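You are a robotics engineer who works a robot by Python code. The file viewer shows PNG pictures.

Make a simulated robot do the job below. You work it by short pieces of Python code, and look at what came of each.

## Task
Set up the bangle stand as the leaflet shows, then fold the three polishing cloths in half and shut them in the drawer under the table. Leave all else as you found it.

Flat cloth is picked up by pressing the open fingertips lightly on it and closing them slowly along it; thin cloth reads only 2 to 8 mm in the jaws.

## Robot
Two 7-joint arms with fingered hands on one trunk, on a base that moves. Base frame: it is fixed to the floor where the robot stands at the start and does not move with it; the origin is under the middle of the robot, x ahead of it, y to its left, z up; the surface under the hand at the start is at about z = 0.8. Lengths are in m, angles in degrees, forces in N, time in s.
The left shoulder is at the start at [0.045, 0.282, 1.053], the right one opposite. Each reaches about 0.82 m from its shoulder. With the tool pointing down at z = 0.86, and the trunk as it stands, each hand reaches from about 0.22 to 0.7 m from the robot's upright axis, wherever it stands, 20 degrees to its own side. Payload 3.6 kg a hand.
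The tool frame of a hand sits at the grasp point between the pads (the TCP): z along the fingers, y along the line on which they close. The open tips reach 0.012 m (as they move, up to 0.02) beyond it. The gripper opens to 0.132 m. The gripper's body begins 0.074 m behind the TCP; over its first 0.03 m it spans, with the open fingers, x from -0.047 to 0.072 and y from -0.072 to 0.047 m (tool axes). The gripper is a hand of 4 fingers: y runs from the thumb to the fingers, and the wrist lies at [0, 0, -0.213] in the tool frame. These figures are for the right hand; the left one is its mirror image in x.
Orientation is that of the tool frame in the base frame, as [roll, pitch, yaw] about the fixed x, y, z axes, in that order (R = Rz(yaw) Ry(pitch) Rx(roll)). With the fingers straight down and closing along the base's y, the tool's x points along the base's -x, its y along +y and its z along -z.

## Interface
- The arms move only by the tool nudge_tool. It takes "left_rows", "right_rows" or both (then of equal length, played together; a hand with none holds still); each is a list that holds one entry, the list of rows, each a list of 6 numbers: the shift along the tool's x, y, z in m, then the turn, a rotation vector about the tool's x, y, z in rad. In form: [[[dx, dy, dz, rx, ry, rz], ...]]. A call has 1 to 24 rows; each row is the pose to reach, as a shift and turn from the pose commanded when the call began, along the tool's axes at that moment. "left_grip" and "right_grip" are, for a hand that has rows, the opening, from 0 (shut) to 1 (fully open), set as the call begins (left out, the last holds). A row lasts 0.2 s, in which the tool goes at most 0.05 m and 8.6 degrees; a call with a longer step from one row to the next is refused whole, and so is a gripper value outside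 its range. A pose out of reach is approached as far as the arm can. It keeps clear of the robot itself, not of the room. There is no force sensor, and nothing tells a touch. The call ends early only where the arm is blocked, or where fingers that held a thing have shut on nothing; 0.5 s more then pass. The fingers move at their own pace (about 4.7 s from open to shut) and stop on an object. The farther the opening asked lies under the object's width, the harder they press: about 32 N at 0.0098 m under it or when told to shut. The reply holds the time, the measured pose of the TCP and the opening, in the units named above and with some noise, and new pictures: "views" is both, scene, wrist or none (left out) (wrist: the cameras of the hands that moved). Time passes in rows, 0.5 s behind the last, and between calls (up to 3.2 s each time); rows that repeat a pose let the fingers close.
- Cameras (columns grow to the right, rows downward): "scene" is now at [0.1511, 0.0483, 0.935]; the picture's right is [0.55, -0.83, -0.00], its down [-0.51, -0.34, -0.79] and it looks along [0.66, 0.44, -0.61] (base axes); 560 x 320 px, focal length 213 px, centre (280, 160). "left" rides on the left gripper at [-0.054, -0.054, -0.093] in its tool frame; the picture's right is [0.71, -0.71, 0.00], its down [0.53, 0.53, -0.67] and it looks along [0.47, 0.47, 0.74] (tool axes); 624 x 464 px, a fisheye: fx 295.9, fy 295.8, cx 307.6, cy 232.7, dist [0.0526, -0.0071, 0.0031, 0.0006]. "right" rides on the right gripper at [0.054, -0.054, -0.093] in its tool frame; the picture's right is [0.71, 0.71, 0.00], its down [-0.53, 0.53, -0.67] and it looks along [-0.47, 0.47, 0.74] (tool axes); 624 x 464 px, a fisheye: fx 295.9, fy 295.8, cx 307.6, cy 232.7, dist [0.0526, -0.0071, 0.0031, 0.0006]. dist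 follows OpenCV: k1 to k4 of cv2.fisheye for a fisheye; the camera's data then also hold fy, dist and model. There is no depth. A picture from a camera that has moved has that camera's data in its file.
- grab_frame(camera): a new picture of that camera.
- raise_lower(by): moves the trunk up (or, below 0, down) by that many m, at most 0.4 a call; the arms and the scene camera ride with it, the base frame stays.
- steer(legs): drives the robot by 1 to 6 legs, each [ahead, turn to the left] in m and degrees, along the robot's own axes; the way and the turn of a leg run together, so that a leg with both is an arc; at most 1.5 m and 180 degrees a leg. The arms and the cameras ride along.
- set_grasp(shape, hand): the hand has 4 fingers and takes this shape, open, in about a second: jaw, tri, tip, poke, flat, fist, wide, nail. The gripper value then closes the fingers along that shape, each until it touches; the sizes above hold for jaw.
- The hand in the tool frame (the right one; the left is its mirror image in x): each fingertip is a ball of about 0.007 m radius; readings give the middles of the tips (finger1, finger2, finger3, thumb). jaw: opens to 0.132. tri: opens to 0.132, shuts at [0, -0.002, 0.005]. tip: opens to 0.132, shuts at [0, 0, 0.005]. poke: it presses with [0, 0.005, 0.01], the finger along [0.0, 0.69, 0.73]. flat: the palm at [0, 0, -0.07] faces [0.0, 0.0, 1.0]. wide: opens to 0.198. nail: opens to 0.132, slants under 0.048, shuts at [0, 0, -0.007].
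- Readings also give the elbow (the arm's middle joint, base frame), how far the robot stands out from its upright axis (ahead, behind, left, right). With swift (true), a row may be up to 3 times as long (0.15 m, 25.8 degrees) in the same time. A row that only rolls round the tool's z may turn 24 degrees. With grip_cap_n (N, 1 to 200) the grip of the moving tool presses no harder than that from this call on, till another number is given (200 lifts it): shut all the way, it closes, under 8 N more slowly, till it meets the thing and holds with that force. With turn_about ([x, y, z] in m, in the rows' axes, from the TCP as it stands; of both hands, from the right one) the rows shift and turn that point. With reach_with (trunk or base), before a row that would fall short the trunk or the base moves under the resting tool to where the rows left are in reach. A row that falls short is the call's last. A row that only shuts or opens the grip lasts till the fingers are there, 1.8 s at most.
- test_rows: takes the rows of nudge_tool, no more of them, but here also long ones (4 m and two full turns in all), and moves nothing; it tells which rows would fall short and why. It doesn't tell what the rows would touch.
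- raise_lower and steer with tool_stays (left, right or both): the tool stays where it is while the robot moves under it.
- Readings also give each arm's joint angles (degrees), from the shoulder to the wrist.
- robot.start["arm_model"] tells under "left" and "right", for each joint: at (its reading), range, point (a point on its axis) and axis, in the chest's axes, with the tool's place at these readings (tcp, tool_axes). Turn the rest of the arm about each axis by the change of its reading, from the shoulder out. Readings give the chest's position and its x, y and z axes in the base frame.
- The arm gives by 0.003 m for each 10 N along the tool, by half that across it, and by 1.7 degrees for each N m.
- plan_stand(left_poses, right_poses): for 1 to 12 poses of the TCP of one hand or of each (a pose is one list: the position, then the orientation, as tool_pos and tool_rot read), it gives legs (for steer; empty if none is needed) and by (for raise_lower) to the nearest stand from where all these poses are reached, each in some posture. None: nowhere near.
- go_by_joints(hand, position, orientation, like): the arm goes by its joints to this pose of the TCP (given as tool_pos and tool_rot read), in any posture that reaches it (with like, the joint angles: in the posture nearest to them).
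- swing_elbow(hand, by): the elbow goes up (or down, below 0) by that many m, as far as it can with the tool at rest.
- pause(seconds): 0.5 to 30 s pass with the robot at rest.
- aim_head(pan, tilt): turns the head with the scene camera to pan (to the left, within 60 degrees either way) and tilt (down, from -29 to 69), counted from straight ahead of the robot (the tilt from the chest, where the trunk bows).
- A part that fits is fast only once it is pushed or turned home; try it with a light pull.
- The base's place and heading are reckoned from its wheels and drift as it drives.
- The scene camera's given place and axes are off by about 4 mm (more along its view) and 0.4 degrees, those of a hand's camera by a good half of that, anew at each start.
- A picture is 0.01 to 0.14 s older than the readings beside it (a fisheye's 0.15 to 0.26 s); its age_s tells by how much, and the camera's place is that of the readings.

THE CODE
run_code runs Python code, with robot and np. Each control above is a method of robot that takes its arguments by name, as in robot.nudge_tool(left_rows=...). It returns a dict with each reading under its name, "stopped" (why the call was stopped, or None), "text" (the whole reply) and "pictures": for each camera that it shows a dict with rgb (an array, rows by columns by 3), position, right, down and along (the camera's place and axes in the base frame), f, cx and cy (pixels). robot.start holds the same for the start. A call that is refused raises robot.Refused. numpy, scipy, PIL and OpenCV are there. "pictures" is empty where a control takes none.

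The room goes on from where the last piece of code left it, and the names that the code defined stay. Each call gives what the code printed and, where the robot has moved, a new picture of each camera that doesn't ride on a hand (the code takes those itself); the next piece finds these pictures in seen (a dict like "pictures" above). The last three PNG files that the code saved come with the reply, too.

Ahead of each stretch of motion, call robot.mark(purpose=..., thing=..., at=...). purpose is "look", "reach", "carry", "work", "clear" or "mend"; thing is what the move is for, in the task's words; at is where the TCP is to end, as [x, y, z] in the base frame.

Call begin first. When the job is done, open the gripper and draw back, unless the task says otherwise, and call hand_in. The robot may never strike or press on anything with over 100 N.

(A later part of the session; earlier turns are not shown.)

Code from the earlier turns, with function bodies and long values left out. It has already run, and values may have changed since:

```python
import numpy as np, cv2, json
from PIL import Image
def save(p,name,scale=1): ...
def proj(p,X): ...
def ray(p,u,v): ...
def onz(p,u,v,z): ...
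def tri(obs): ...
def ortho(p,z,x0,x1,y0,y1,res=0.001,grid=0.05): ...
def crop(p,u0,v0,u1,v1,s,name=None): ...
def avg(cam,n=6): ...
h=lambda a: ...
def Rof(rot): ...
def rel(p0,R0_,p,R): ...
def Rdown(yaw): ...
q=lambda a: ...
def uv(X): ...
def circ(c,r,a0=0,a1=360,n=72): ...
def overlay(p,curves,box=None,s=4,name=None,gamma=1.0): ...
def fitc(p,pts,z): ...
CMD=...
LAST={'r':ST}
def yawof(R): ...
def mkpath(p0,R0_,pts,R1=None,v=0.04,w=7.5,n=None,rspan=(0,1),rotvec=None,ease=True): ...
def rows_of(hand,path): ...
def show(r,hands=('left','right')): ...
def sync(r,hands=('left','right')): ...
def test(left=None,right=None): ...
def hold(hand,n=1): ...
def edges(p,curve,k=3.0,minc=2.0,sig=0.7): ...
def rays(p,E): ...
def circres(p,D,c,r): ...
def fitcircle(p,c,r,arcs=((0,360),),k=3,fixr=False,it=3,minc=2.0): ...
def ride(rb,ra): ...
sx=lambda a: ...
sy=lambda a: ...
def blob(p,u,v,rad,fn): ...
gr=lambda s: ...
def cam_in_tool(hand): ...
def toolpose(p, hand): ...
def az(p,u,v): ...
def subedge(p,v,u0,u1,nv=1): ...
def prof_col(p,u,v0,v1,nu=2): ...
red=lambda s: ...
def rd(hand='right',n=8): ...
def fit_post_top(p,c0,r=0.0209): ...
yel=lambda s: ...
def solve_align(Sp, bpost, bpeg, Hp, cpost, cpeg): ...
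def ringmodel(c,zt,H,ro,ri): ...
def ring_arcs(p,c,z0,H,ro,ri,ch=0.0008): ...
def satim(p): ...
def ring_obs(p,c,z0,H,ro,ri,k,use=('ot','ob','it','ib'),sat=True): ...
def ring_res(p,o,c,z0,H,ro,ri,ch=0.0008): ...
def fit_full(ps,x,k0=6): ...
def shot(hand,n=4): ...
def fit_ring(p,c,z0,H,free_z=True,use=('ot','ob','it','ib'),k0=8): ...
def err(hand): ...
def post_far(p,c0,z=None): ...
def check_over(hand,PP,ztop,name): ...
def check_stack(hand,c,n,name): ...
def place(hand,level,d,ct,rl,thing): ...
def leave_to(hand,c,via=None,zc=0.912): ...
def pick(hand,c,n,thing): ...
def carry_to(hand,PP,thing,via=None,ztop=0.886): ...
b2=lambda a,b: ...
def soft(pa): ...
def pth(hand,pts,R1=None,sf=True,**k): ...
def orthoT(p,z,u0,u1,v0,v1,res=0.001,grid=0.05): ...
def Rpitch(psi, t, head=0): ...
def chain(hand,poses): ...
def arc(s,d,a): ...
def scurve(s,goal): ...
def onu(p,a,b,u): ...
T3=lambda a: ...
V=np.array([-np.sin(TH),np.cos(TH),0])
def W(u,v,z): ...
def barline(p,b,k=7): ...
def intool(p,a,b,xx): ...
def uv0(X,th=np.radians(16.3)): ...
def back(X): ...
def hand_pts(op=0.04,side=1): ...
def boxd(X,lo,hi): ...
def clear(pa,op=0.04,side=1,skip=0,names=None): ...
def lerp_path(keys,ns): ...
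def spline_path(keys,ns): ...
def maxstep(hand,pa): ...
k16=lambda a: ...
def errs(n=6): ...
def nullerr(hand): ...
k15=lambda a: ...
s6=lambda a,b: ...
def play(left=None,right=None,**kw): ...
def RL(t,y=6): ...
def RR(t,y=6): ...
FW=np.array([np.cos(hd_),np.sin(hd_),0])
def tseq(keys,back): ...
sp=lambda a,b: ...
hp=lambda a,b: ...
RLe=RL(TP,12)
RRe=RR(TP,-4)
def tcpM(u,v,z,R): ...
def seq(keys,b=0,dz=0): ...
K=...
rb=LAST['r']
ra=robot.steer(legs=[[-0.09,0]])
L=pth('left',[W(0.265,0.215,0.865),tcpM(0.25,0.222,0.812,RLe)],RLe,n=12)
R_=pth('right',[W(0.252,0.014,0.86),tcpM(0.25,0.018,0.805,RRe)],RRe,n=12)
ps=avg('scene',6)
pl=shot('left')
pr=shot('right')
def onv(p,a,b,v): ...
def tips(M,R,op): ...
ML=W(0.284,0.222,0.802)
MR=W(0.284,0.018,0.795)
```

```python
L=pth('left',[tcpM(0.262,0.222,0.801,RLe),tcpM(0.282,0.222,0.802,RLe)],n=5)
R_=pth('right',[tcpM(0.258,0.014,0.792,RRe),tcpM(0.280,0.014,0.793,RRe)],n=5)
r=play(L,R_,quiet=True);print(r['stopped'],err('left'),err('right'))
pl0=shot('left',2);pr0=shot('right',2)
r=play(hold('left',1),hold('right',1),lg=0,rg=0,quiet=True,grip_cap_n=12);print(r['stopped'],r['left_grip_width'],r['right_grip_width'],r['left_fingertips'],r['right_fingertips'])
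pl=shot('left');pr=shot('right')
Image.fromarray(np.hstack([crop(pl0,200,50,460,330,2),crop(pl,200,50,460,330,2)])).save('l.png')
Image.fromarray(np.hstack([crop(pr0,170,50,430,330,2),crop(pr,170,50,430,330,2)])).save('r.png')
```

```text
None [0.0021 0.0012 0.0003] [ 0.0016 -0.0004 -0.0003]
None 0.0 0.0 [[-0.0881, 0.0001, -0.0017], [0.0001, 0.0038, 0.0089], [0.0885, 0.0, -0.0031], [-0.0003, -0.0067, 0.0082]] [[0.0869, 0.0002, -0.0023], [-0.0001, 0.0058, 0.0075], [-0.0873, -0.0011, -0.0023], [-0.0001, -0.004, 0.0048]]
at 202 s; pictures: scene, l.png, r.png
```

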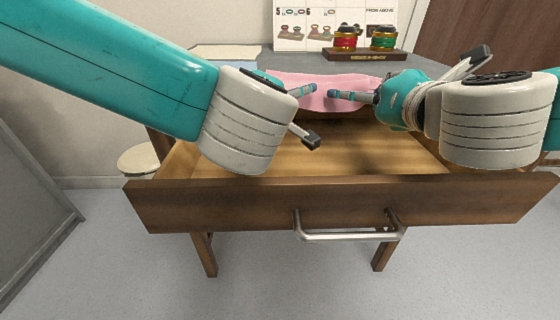

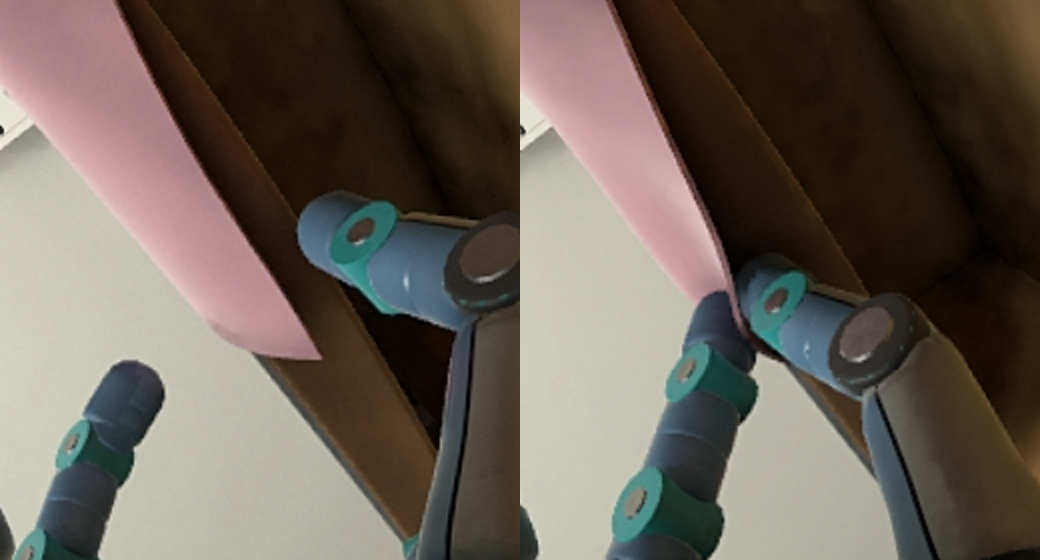

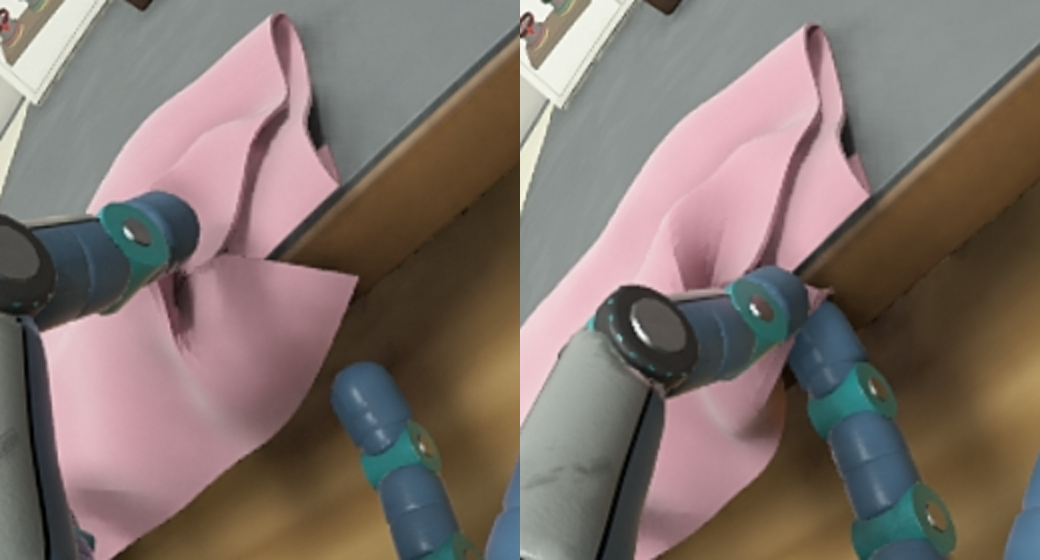

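```python
robot.mark(purpose='carry',thing='pink polishing cloth',at=[float(a) for a in W(0.2,0.228,1.0)])
def two(keys,ns,yl=12,yr=-4):
    L=spline_path([CMD['left']]+[(W(u,vl,z),RL(t,yl)) for u,vl,vr,z,t in keys],ns)
    R_=spline_path([CMD['right']]+[(W(u,vr,z-DZ),RR(t,yr)) for u,vl,vr,z,t in keys],ns)
    return L,R_
DZ=0.007
L,R_=two([(0.272,0.222,0.014,0.825,72),(0.245,0.225,0.016,0.90,52),(0.21,0.228,0.018,0.99,27),(0.20,0.228,0.018,1.005,22)],[2,4,4,2])
print(maxstep('left',L),maxstep('right',R_))
if test(L,R_):
    r=play(L,R_,quiet=True);print(r['stopped'],err('left'),err('right'),r['left_grip_width'],r['right_grip_width'])
ps=avg('scene',6);save(ps,'s.png',2)
pl=shot('left');pr=shot('right');save(pl,'l.png',1.5);save(pr,'r.png',1.5)
```

```text
(np.float64(0.028), np.float64(7.2)) (np.float64(0.028), np.float64(7.2))
None [0.0022 0.001  0.0004] [0.0024 0.0011 0.0002] 0.0 0.0
at 208 s; pictures: scene, s.png, l.png, r.png
```

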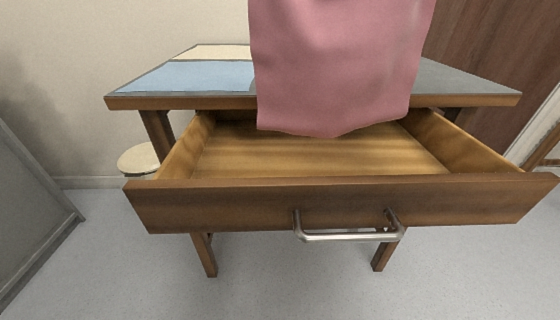

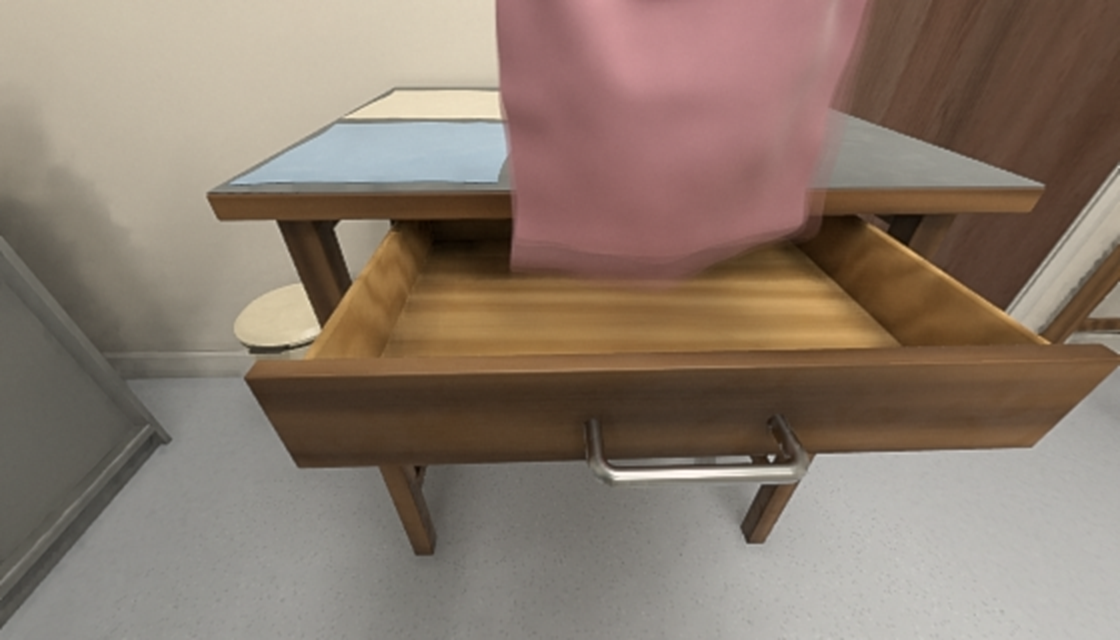

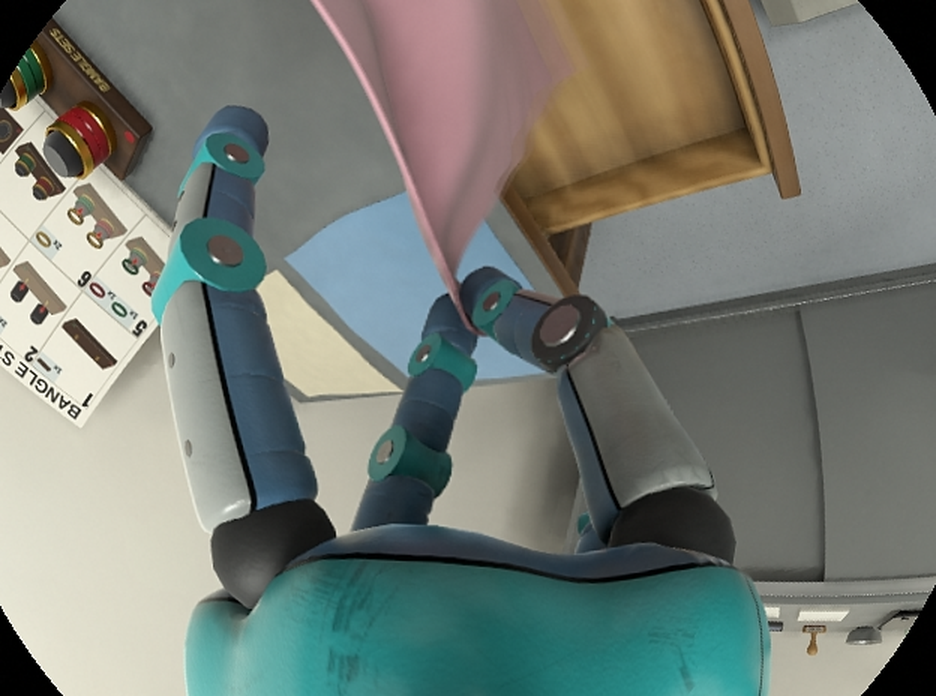

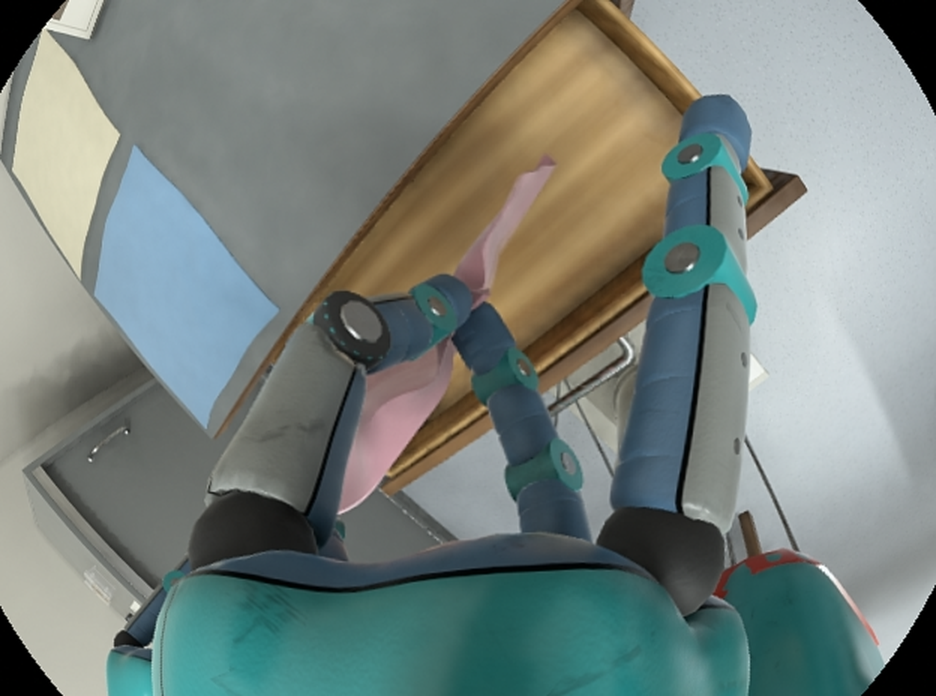

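```python
ps=avg('scene',4);pl=shot('left');pr=shot('right')
crop(ps,220,0,460,160,5,'s.png');crop(pl,180,0,440,250,4,'l.png');crop(pr,200,60,420,360,4,'r.png');print(uv(ps['position']))
```

```text
[-0.096   0.2037  0.9402]
at 210 s; pictures: s.png, l.png, r.png
```

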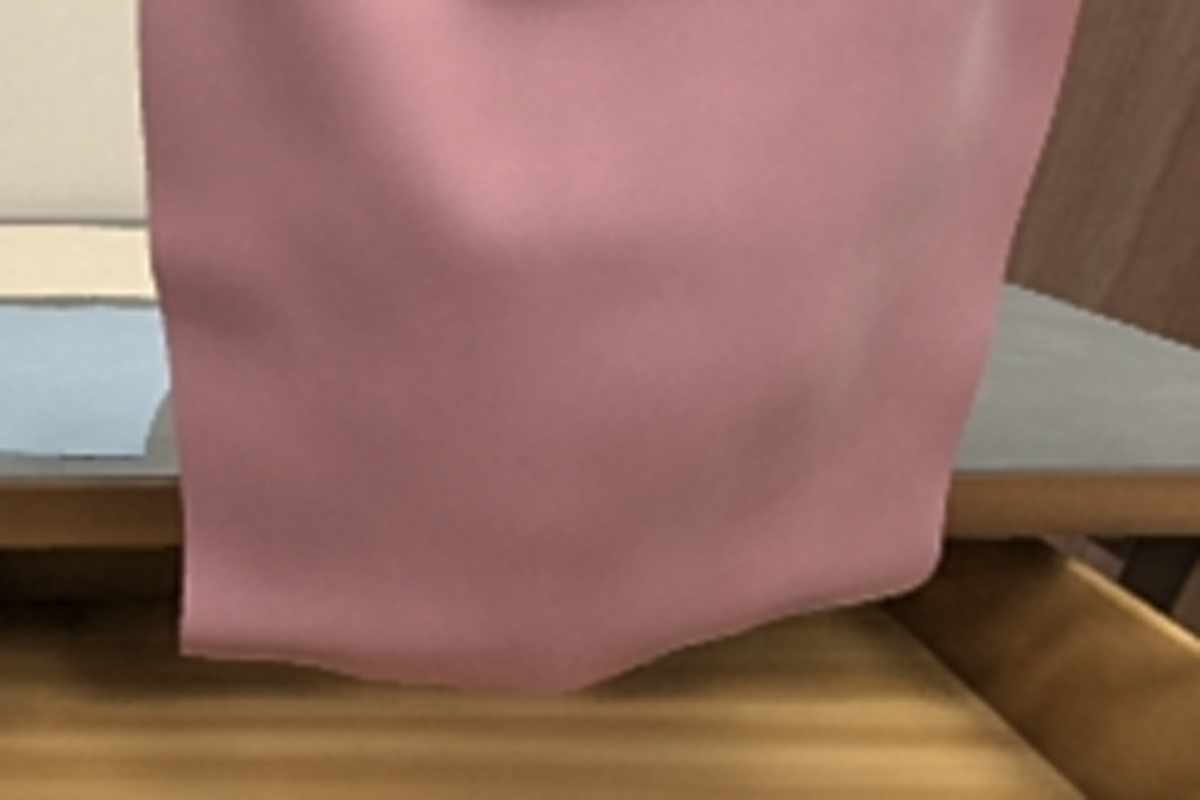

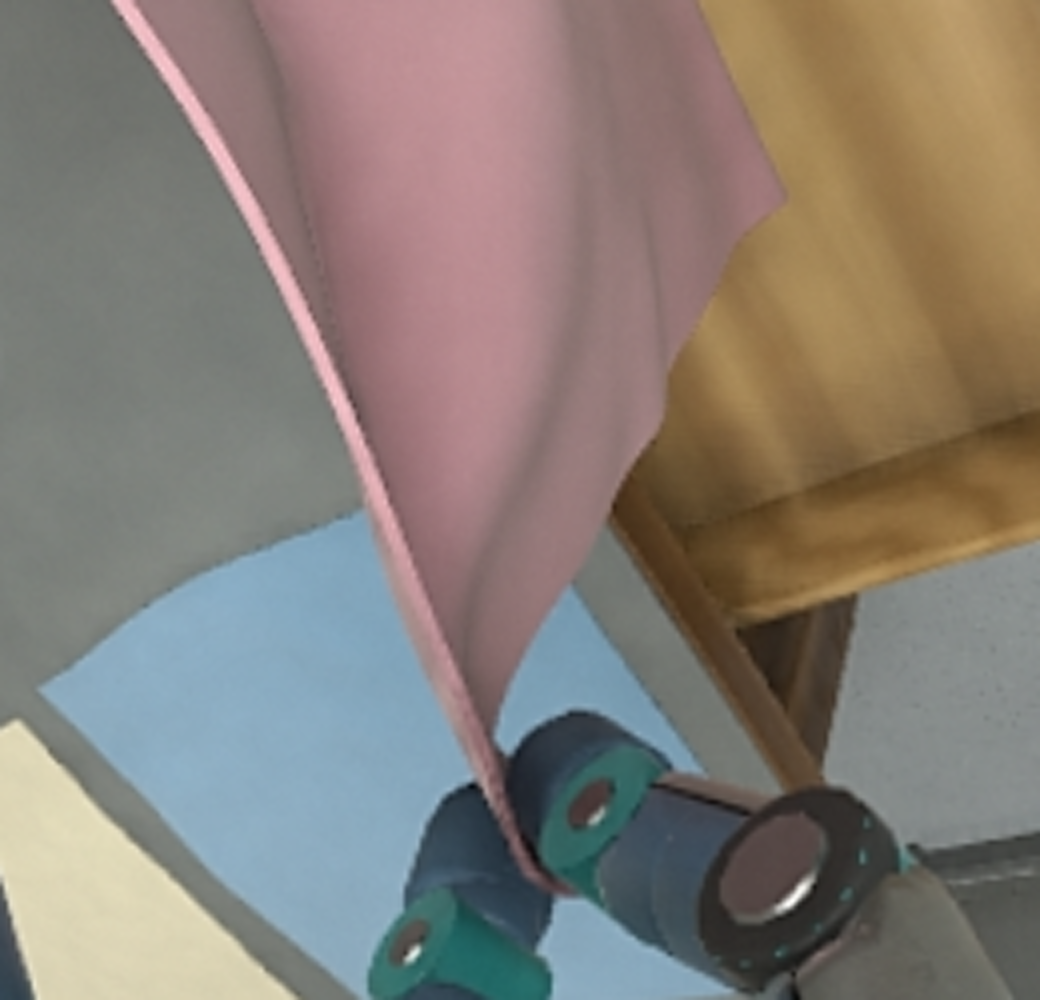

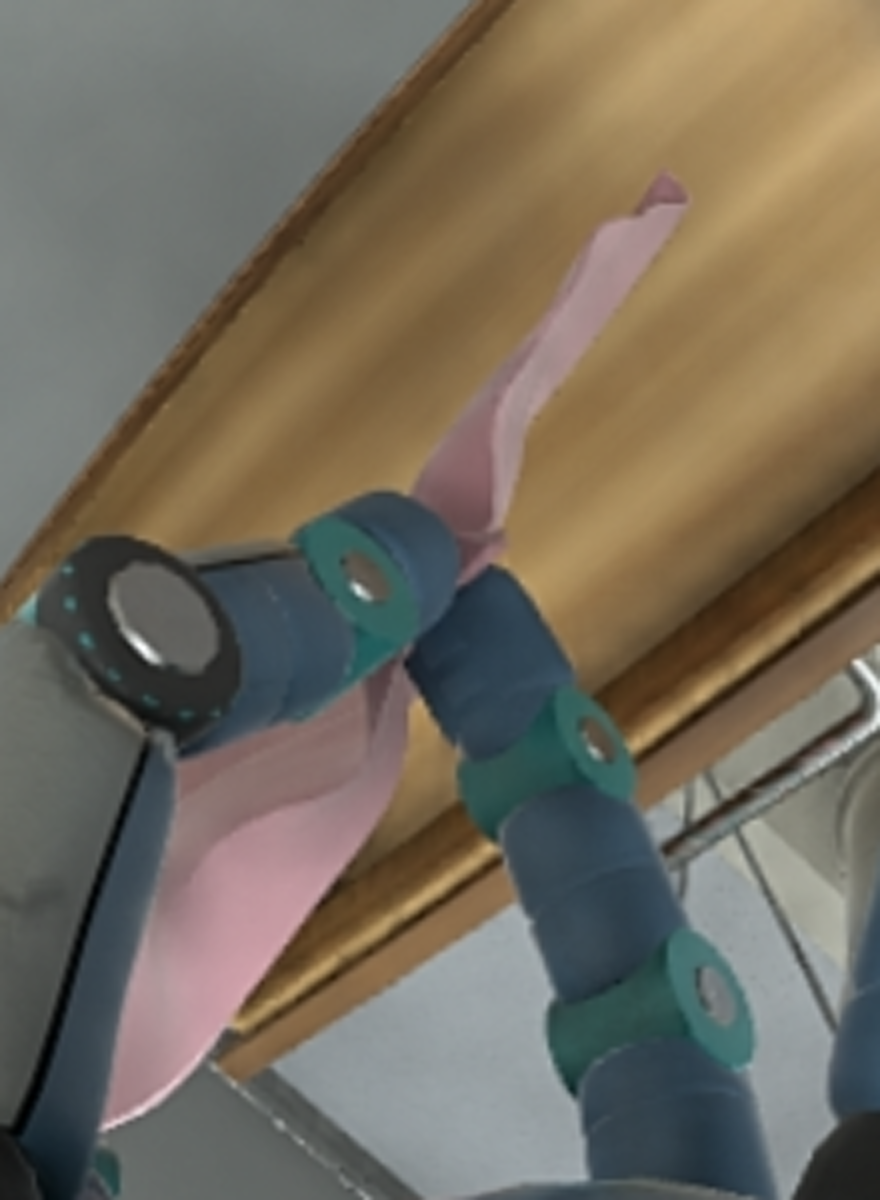

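```python
def cp(u0,v0,s): return lambda a,b:(u0+(a+0.5)/s-0.5,v0+(b+0.5)/s-0.5)
S=cp(220,0,5);Lc=cp(180,0,4);Rc=cp(200,60,4)
X,e=tri([(ps,*S(182,654)),(pl,*Lc(788,195))]);print('BL',uv(X).round(4),e)
X,e=tri([(ps,*S(938,568)),(pr,*Rc(688,205))]);print('BR',uv(X).round(4),e)
X,e=tri([(ps,*S(905,592)),(pr,*Rc(688,205))]);print('BR2',uv(X).round(4),e)
for u in (0.18,0.2,0.22): print(u,[uv(onu(ps,*S(*q),u)).round(3).tolist() for q in [(182,654),(400,682),(560,692),(700,640),(850,602),(938,568)]])
print(uv(pl['tcp']).round(4),uv(pr['tcp']).round(4))
ps=avg('scene',12);pr=shot('right',12)
im=crop(ps,340,70,430,150,12);Image.fromarray(np.clip((im.astype(float)-40)*1.8,0,255).astype(np.uint8)).save('s.png')
crop(pr,310,90,390,200,10,'r.png');
```

```text
BL [0.2117 0.2313 0.775 ] [[1.5, 0.3], [1.0, 2.3]]
BR [ 0.2183 -0.0106  0.7992] [[0.3, 0.1], [-0.5, 0.1]]
BR2 [ 0.2201 -0.0072  0.789 ] [[2.2, 0.6], [-3.3, 0.5]]
0.18 [[0.18, 0.231, 0.793], [0.18, 0.167, 0.782], [0.18, 0.118, 0.778], [0.18, 0.079, 0.795], [0.18, 0.038, 0.806], [0.18, 0.016, 0.817]]
0.2 [[0.2, 0.233, 0.782], [0.2, 0.164, 0.771], [0.2, 0.112, 0.766], [0.2, 0.07, 0.784], [0.2, 0.026, 0.797], [0.2, 0.002, 0.808]]
0.22 [[0.22, 0.235, 0.771], [0.22, 0.161, 0.759], [0.22, 0.105, 0.754], [0.22, 0.061, 0.774], [0.22, 0.014, 0.787], [0.22, -0.011, 0.799]]
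[0.2019 0.2278 1.0057] [0.2029 0.019  0.9985]
at 210 s; pictures: s.png, r.png
```

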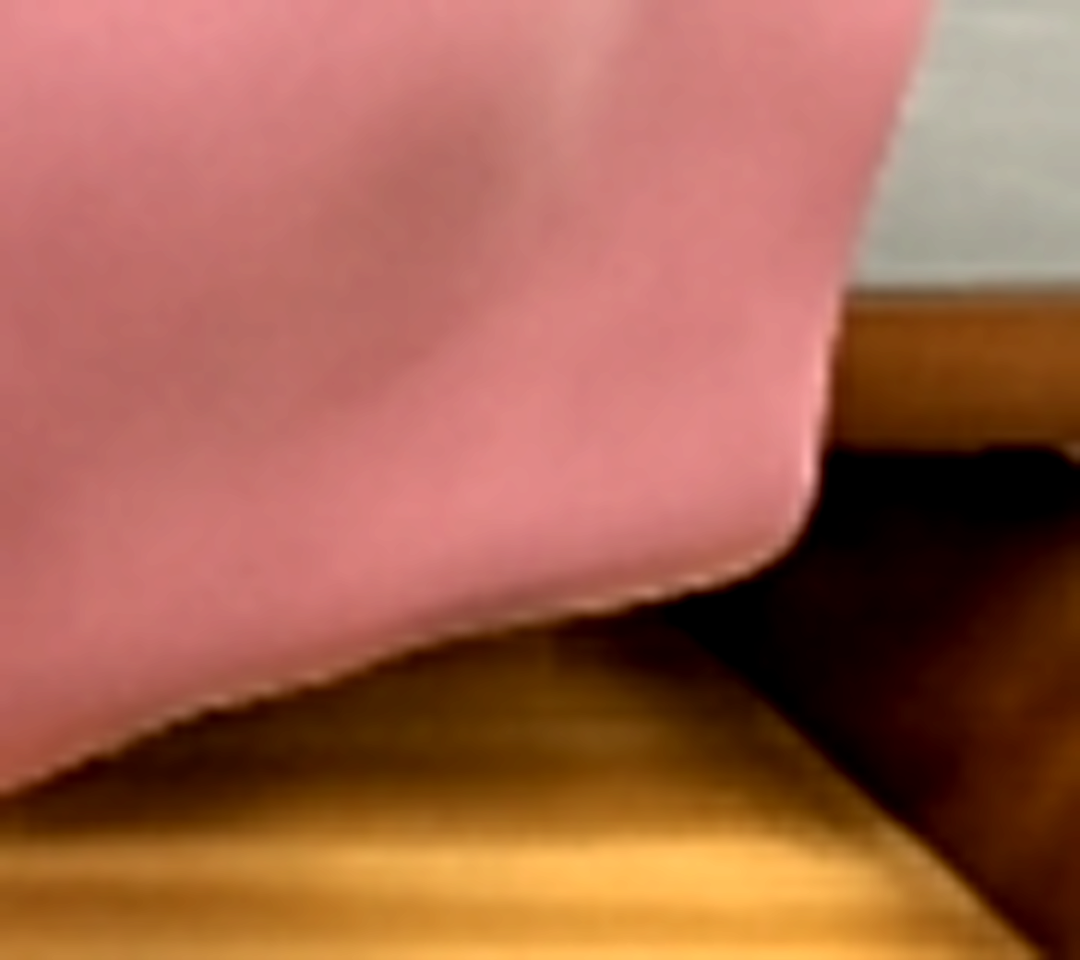

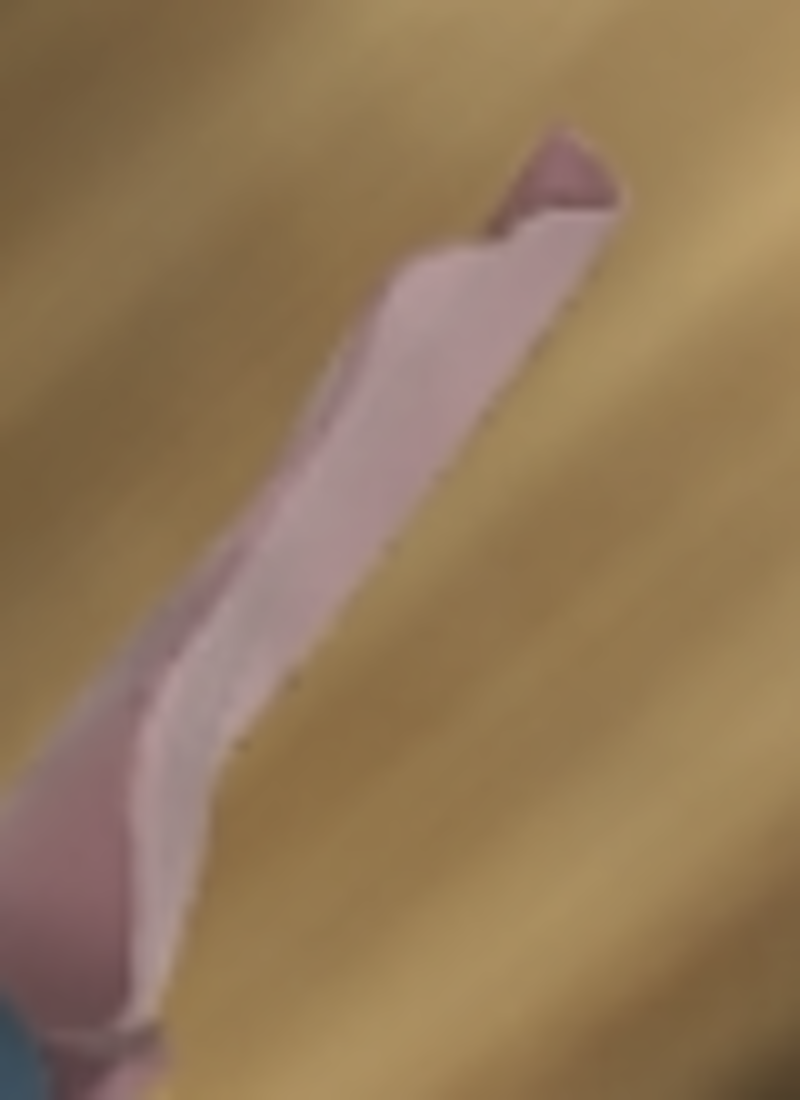

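```python
for t in (5,10,15,20,25):
    for u in (0.18,0.2):
        print(t,u,clear([(W(u,0.228,0.72),RL(t,12))],0.03,-1,names=['front','table']),clear([(W(u,0.018,0.713),RR(t,-4))],0.03,1,names=['front','table','sideR']))
robot.mark(purpose='work',thing='pink polishing cloth',at=[float(a) for a in W(0.28,0.228,0.87)])
L,R_=two([(0.145,0.228,0.018,0.965,17),(0.128,0.228,0.018,0.925,15),(0.16,0.228,0.018,0.90,15),(0.24,0.228,0.018,0.885,15),(0.283,0.228,0.018,0.872,15)],[4,3,2,3,3])
print(maxstep('left',L),maxstep('right',R_),clear(L,0,-1),clear(R_,0,1))
if test(L,R_):
    r=play(L,R_,quiet=True);print(r['stopped'],err('left'),err('right'),r['left_grip_width'],r['right_grip_width'])
ps=avg('scene',6);crop(ps,200,0,480,200,4,'s.png')
pl=shot('left');pr=shot('right');save(pl,'l.png',1.5);save(pr,'r.png',1.5)
```

```text
5 0.18 {'front': (np.float64(0.02), 0), 'table': (np.float64(0.059), 0)} {'front': (np.float64(0.019), 0), 'table': (np.float64(0.04), 0), 'sideR': (np.float64(0.018), 0)}
5 0.2 {'front': (np.float64(0.04), 0), 'table': (np.float64(0.039), 0)} {'front': (np.float64(0.039), 0), 'table': (np.float64(0.021), 0), 'sideR': (np.float64(0.018), 0)}
10 0.18 {'front': (np.float64(0.017), 0), 'table': (np.float64(0.062), 0)} {'front': (np.float64(0.016), 0), 'table': (np.float64(0.05), 0), 'sideR': (np.float64(0.018), 0)}
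10 0.2 {'front': (np.float64(0.031), 0), 'table': (np.float64(0.042), 0)} {'front': (np.float64(0.036), 0), 'table': (np.float64(0.032), 0), 'sideR': (np.float64(0.018), 0)}
15 0.18 {'front': (np.float64(0.014), 0), 'table': (np.float64(0.066), 0)} {'front': (np.float64(0.014), 0), 'table': (np.float64(0.061), 0), 'sideR': (np.float64(0.018), 0)}
15 0.2 {'front': (np.float64(0.021), 0), 'table': (np.float64(0.046), 0)} {'front': (np.float64(0.034), 0), 'table': (np.float64(0.042), 0), 'sideR': (np.float64(0.018), 0)}
20 0.18 {'front': (np.float64(0.006), 0), 'table': (np.float64(0.071), 0)} {'front': (np.float64(0.009), 0), 'table': (np.float64(0.07), 0), 'sideR': (np.float64(0.018), 0)}
20 0.2 {'front': (np.float64(0.011), 0), 'table': (np.float64(0.051), 0)} {'front': (np.float64(0.026), 0), 'table': (np.float64(0.05), 0), 'sideR': (np.float64(0.018), 0)}
25 0.18 {'front': (np.float64(-0.001), 0), 'table': (np.float64(0.075), 0)} {'front': (np.float64(0.001), 0), 'table': (np.float64(0.075), 0), 'sideR': (np.float64(0.018), 0)}
25 0.2 {'front': (np.float64(0.002), 0), 'table': (np.float64(0.055), 0)} {'front': (np.float64(0.017), 0), 'table': (np.float64(0.055), 0), 'sideR': (np.float64(0.018), 0)}
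(np.float64(0.0303), np.float64(1.5)) (np.float64(0.0303), np.float64(1.5)) {'bar': (np.float64(0.192), 8), 'front': (np.float64(0.129), 8), 'table': (np.float64(0.059), 14), 'sideL': (np.float64(0.101), 14), 'sideR': (np.float64(0.257), 14)} {'bar': (np.float64(0.185), 8), 'front': (np.float64(0.122), 8), 'table': (np.float64(0.052), 14), 'sideL': (np.float64(0.25), 14), 'sideR': (np.float64(0.098), 14)}
None [0.0016 0.0009 0.0004] [ 0.0022 -0.0003  0.0001] 0.0 0.0
at 214 s; pictures: scene, s.png, l.png, r.png
```

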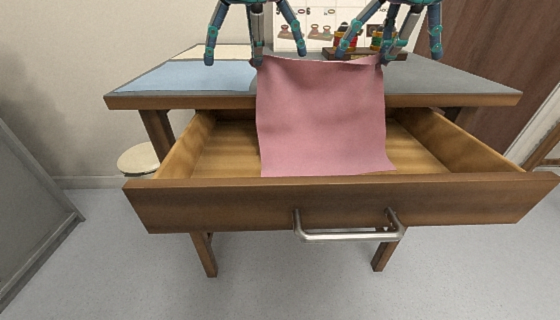

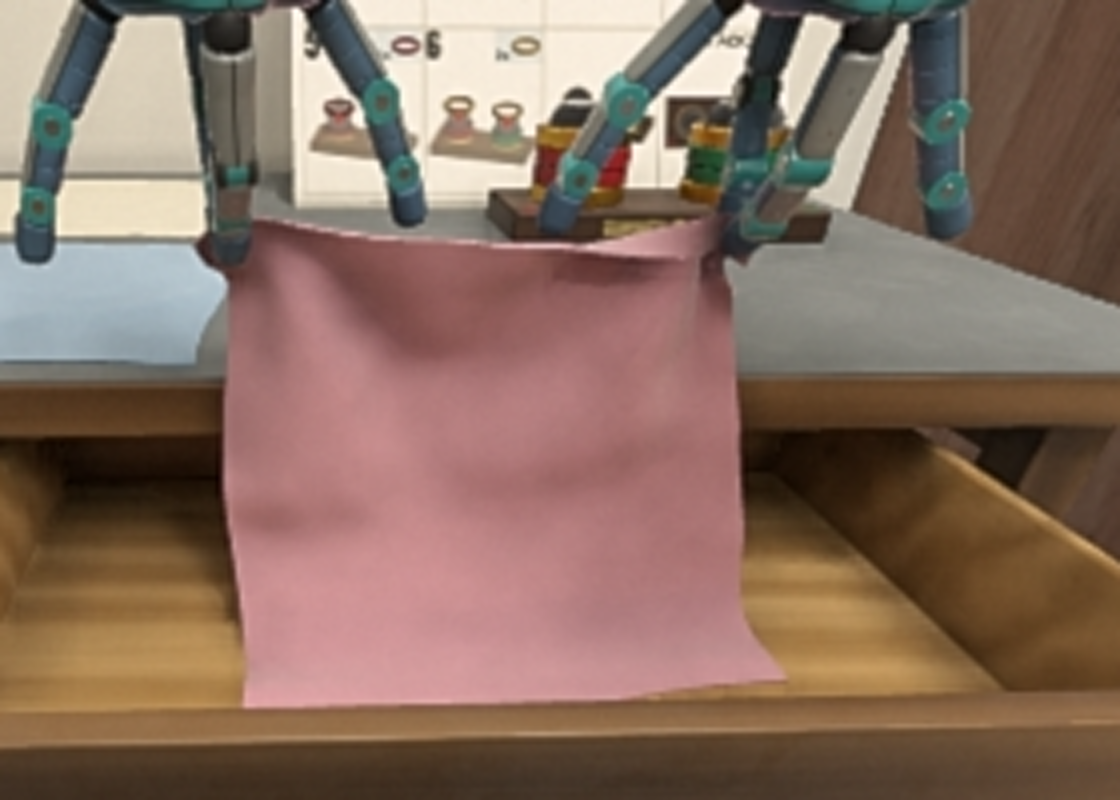

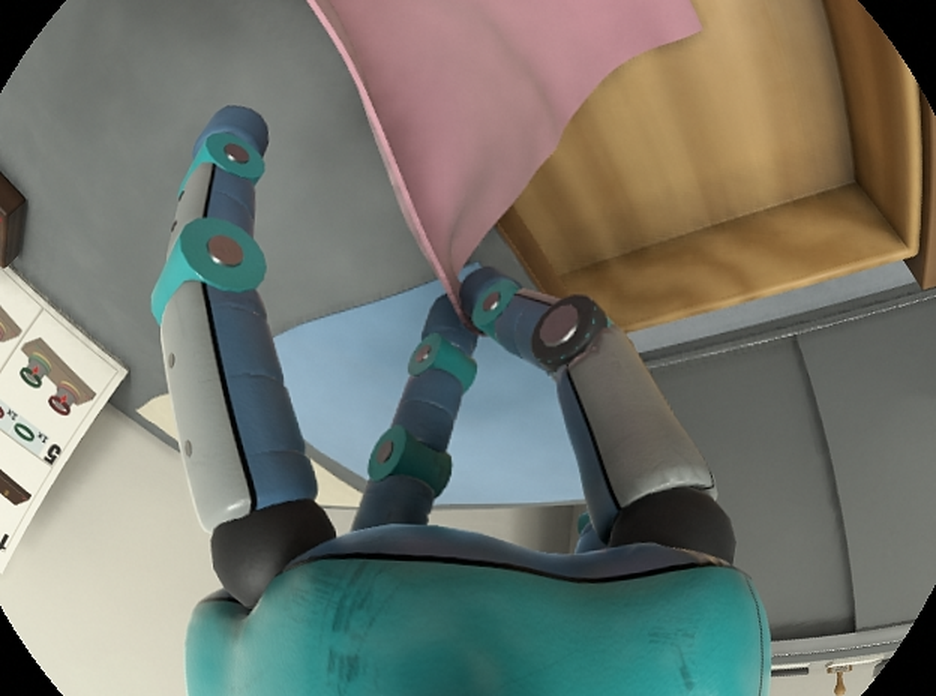

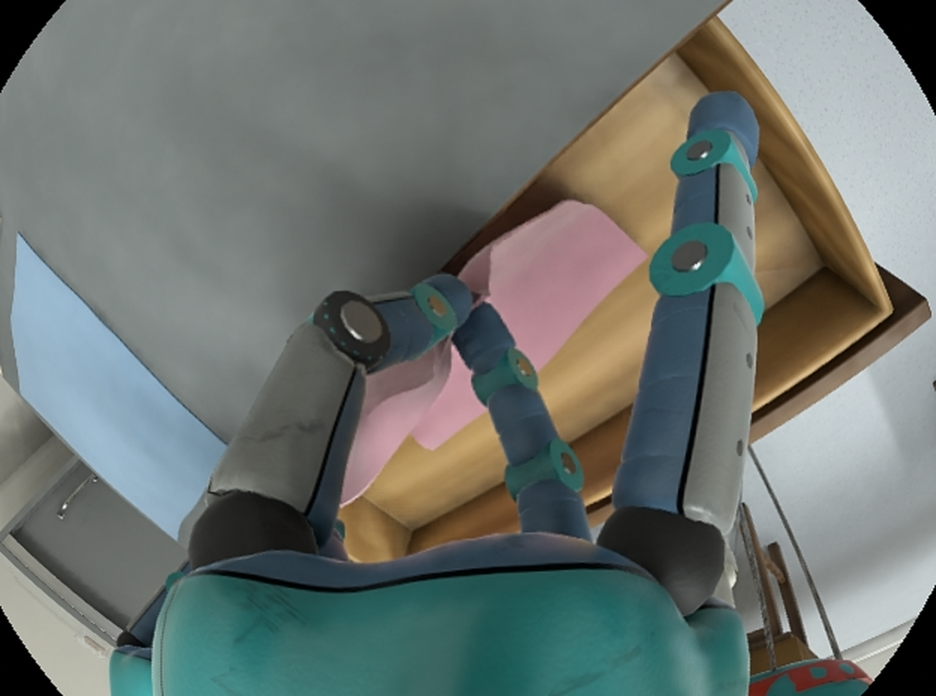

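```python
S=cp(200,0,4)
X,e=tri([(ps,*S(788,680)),(pr,*hp(648,256))]);print('BR',uv(X).round(4),e)
X,e=tri([(pl,*hp(702,32)),(pr,*hp(430,450))]);print('BL',uv(X).round(4),e)
for z in (0.69,0.695,0.70,0.705): print(z,'BL',uv(onz(pl,*hp(702,32),z)).round(4),'BR',uv(onz(pr,*hp(648,256),z)).round(4),'mid',uv(onz(pr,*hp(545,362),z)).round(4),'BLr',uv(onz(pr,*hp(430,450),z)).round(4),'scene',uv(onz(ps,*S(788,680),z)).round(4))
# drawer floor corners
for z in (0.69,0.70): print(z,'floor FL',uv(onz(pl,*hp(857,184),z)).round(4),uv(onz(pr,*hp(412,528),z)).round(4),'FR',uv(onz(pr,*hp(826,268),z)).round(4))
X,e=tri([(pl,*hp(857,184)),(pr,*hp(412,528))]);print('floor FL',uv(X).round(4),e)
print(uv(pl['tcp']).round(4),uv(pr['tcp']).round(4))
```

```text
BR [ 0.2003 -0.0179  0.6965] [[0.3, 0.0], [-0.5, 0.1]]
BL [0.1805 0.2256 0.6947] [[0.0, -0.0], [-0.0, 0.0]]
0.69 BL [0.1797 0.2268 0.69  ] BR [ 0.1975 -0.0178  0.69  ] mid [0.1821 0.0883 0.69  ] BLr [0.1783 0.2302 0.69  ] scene [ 0.2083 -0.0234  0.69  ]
0.695 BL [0.1805 0.2255 0.695 ] BR [ 0.1995 -0.0182  0.695 ] mid [0.1843 0.086  0.695 ] BLr [0.1806 0.2253 0.695 ] scene [ 0.2022 -0.0189  0.695 ]
0.7 BL [0.1814 0.2243 0.7   ] BR [ 0.2015 -0.0185  0.7   ] mid [0.1866 0.0837 0.7   ] BLr [0.183  0.2205 0.7   ] scene [ 0.1961 -0.0143  0.7   ]
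0.705 BL [0.1822 0.2231 0.705 ] BR [ 0.2035 -0.0189  0.705 ] mid [0.1889 0.0814 0.705 ] BLr [0.1853 0.2156 0.705 ] scene [ 0.19   -0.0097  0.705 ]
0.69 floor FL [0.1055 0.3492 0.69  ] [0.1112 0.3448 0.69  ] FR [ 0.1066 -0.1138  0.69  ]
0.7 floor FL [0.1099 0.3421 0.7   ] [0.1184 0.331  0.7   ] FR [ 0.1139 -0.1112  0.7   ]
floor FL [0.104  0.355  0.6824] [[-1.6, 0.8], [1.0, 0.5]]
[0.2845 0.2281 0.8728] [0.2852 0.0179 0.8652]
at 214 s; pictures: none, as the robot has not moved
```

```python
def pathk(hand,keys,ns,y):
    Rf=RL if hand=='left' else RR
    return spline_path([CMD[hand]]+[(W(u,v,z),Rf(t,y)) for u,v,z,t in keys],ns)
robot.mark(purpose='work',thing='pink polishing cloth',at=[float(a) for a in W(0.2,0.21,0.722)])
ns=[3,2,2,2,3]
L=pathk('left',[(0.274,0.218,0.83,16),(0.254,0.213,0.80,17),(0.232,0.211,0.775,18),(0.211,0.210,0.748,18),(0.199,0.210,0.723,18)],ns,12)
R_=pathk('right',[(0.280,0.008,0.823,17),(0.266,0.003,0.795,20),(0.248,0.002,0.772,22),(0.229,0.002,0.746,24),(0.217,0.002,0.721,25)],ns,-4)
print(maxstep('left',L),maxstep('right',R_));print(clear(L,0,-1));print(clear(R_,0,1))
if test(L,R_):
    r=play(L,R_,quiet=True);print(r['stopped'],err('left'),err('right'),r['left_grip_width'],r['right_grip_width'])
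ps=avg('scene',6);crop(ps,200,40,480,200,4,'s.png')
pl=shot('left');pr=shot('right');save(pl,'l.png',1.5);save(pr,'r.png',1.5)
```

```text
(np.float64(0.0188), np.float64(0.6)) (np.float64(0.017), np.float64(1.6))
{'bar': (np.float64(0.078), 11), 'front': (np.float64(0.017), 11), 'table': (np.float64(0.014), 3), 'sideL': (np.float64(0.036), 7), 'sideR': (np.float64(0.212), 9)}
{'bar': (np.float64(0.106), 11), 'front': (np.float64(0.036), 11), 'table': (np.float64(0.003), 3), 'sideL': (np.float64(0.242), 9), 'sideR': (np.float64(0.002), 7)}
None [ 0.0012  0.0007 -0.0005] [ 0.0009 -0.001   0.0009] 0.0 0.0
at 216 s; pictures: scene, s.png, l.png, r.png
```

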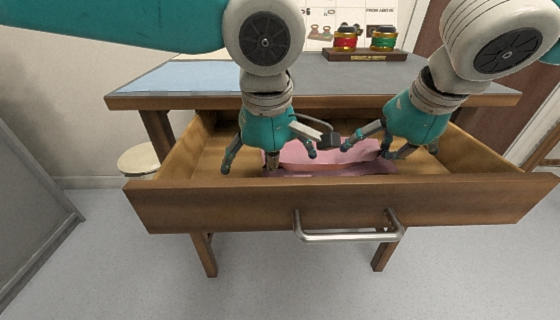

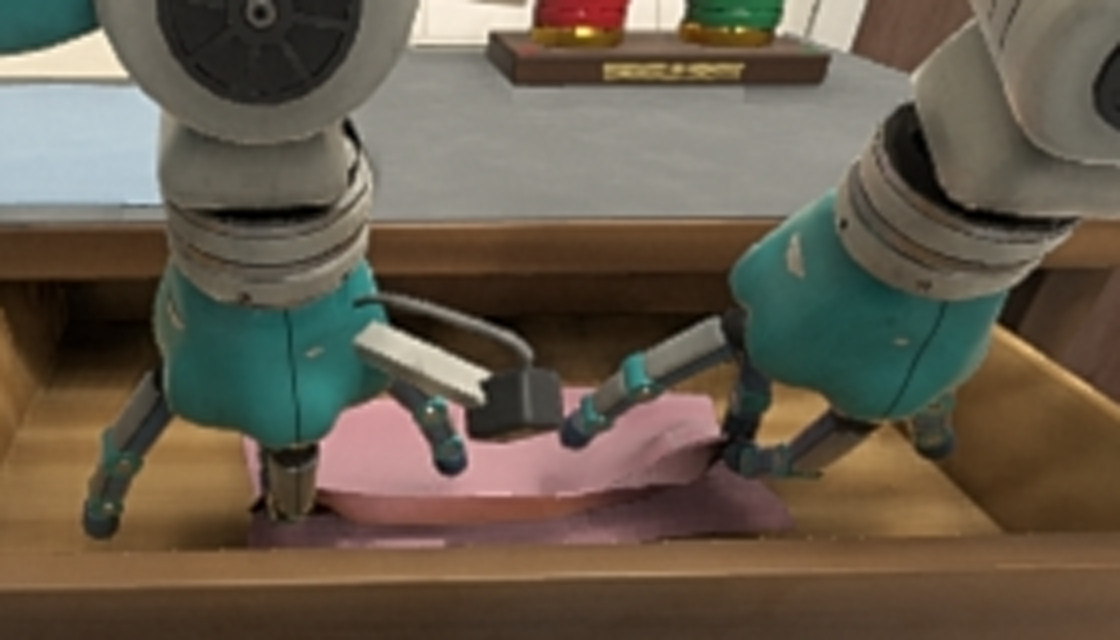

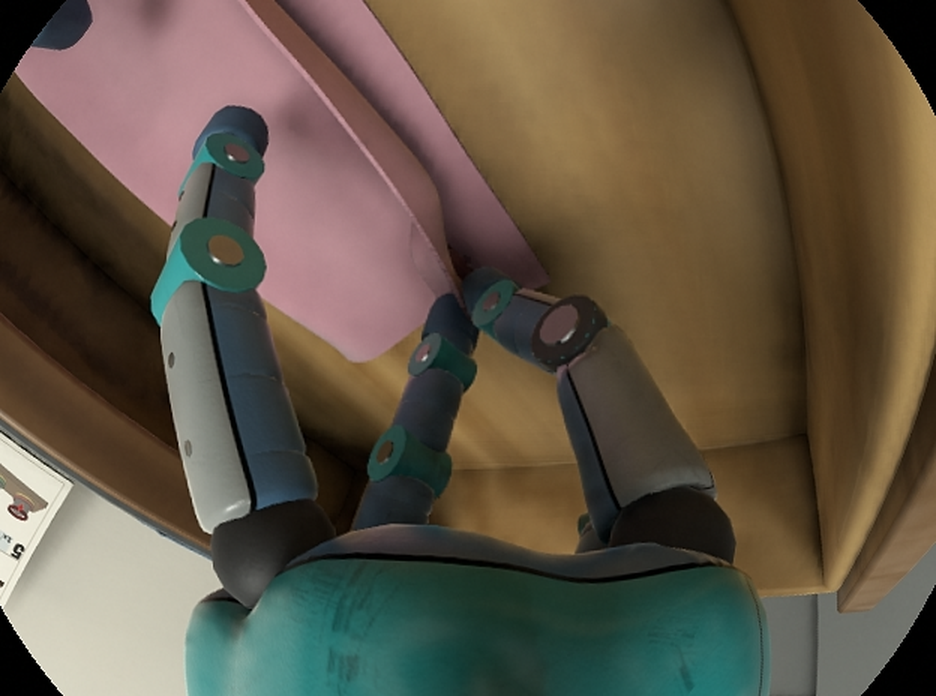

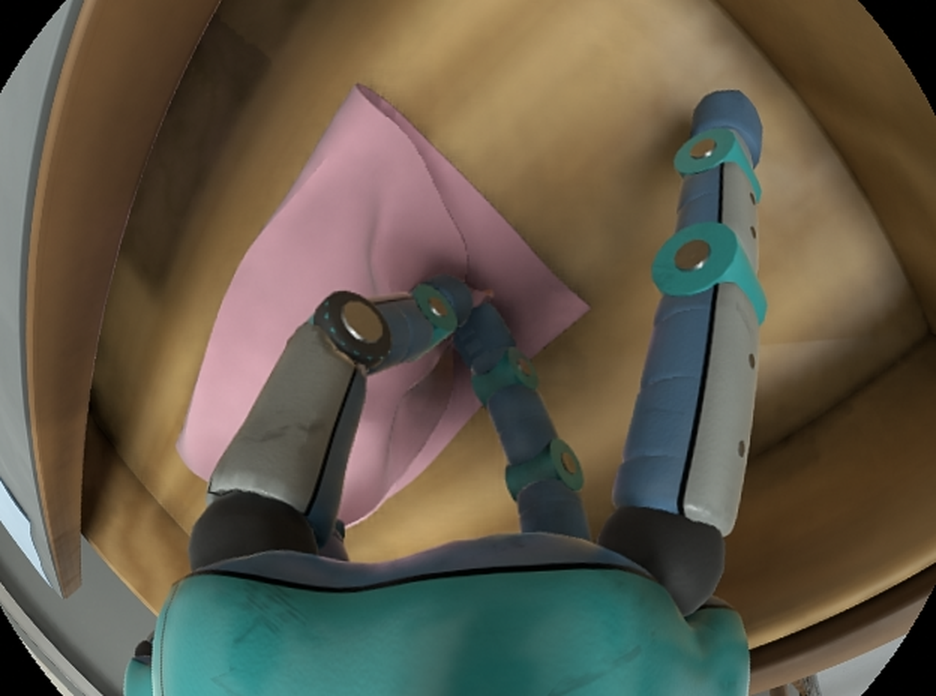

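```python
print('BL',uv(onz(pl,*hp(549,276),0.696)).round(4),'edge',uv(onz(pl,*hp(400,45),0.696)).round(4),'foldL',uv(onz(pl,*hp(355,361),0.702)).round(4),'fold mid',uv(onz(pl,*hp(80,140),0.702)).round(4))
print('BR',uv(onz(pr,*hp(591,308),0.696)).round(4),'foldR',uv(onz(pr,*hp(359,84),0.702)).round(4),'fold mid',uv(onz(pr,*hp(245,255),0.702)).round(4),'foldL',uv(onz(pr,*hp(178,448),0.702)).round(4))
print('top side edge R',[uv(onz(pr,*hp(*q),0.708)).round(4).tolist() for q in [(412,135),(445,205),(467,250)]],'corner',uv(onz(pr,*hp(494,294),0.72)).round(4))
print('top edge L cam',[uv(onz(pl,*hp(*q),0.72)).round(4).tolist() for q in [(245,0),(350,130),(430,240)]],[uv(onz(pl,*hp(*q),0.702)).round(4).tolist() for q in [(280,0),(380,105),(435,180)]])
print('wall R',uv(onz(pr,*hp(800,120),0.695)).round(4),uv(onz(pr,*hp(920,315),0.695)).round(4))
print(uv(pl['tcp']).round(4),uv(pr['tcp']).round(4))
crop(pr,210,40,420,300,4,'r.png');crop(pl,200,60,400,260,5,'l.png');
```

```text
BL [0.1843 0.2197 0.696 ] edge [0.1826 0.1423 0.696 ] foldL [0.2797 0.2283 0.702 ] fold mid [0.306  0.0826 0.702 ]
BR [ 0.1939 -0.023   0.696 ] foldR [ 0.293  -0.0213  0.702 ] fold mid [0.294  0.0583 0.702 ] foldL [0.2783 0.2108 0.702 ]
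top side edge R [[0.2664, -0.0228, 0.708], [0.2456, -0.0151, 0.708], [0.2321, -0.0104, 0.708]] corner [ 0.2182 -0.0121  0.72  ]
top edge L cam [[0.1912, 0.1156, 0.72], [0.1918, 0.1506, 0.72], [0.1936, 0.182, 0.72]] [[0.1967, 0.1158, 0.702], [0.1934, 0.1513, 0.702], [0.1939, 0.1751, 0.702]]
wall R [ 0.1975 -0.1067  0.695 ] [ 0.1231 -0.1099  0.695 ]
[0.2    0.2098 0.7232] [0.218  0.0013 0.7222]
at 216 s; pictures: r.png, l.png
```

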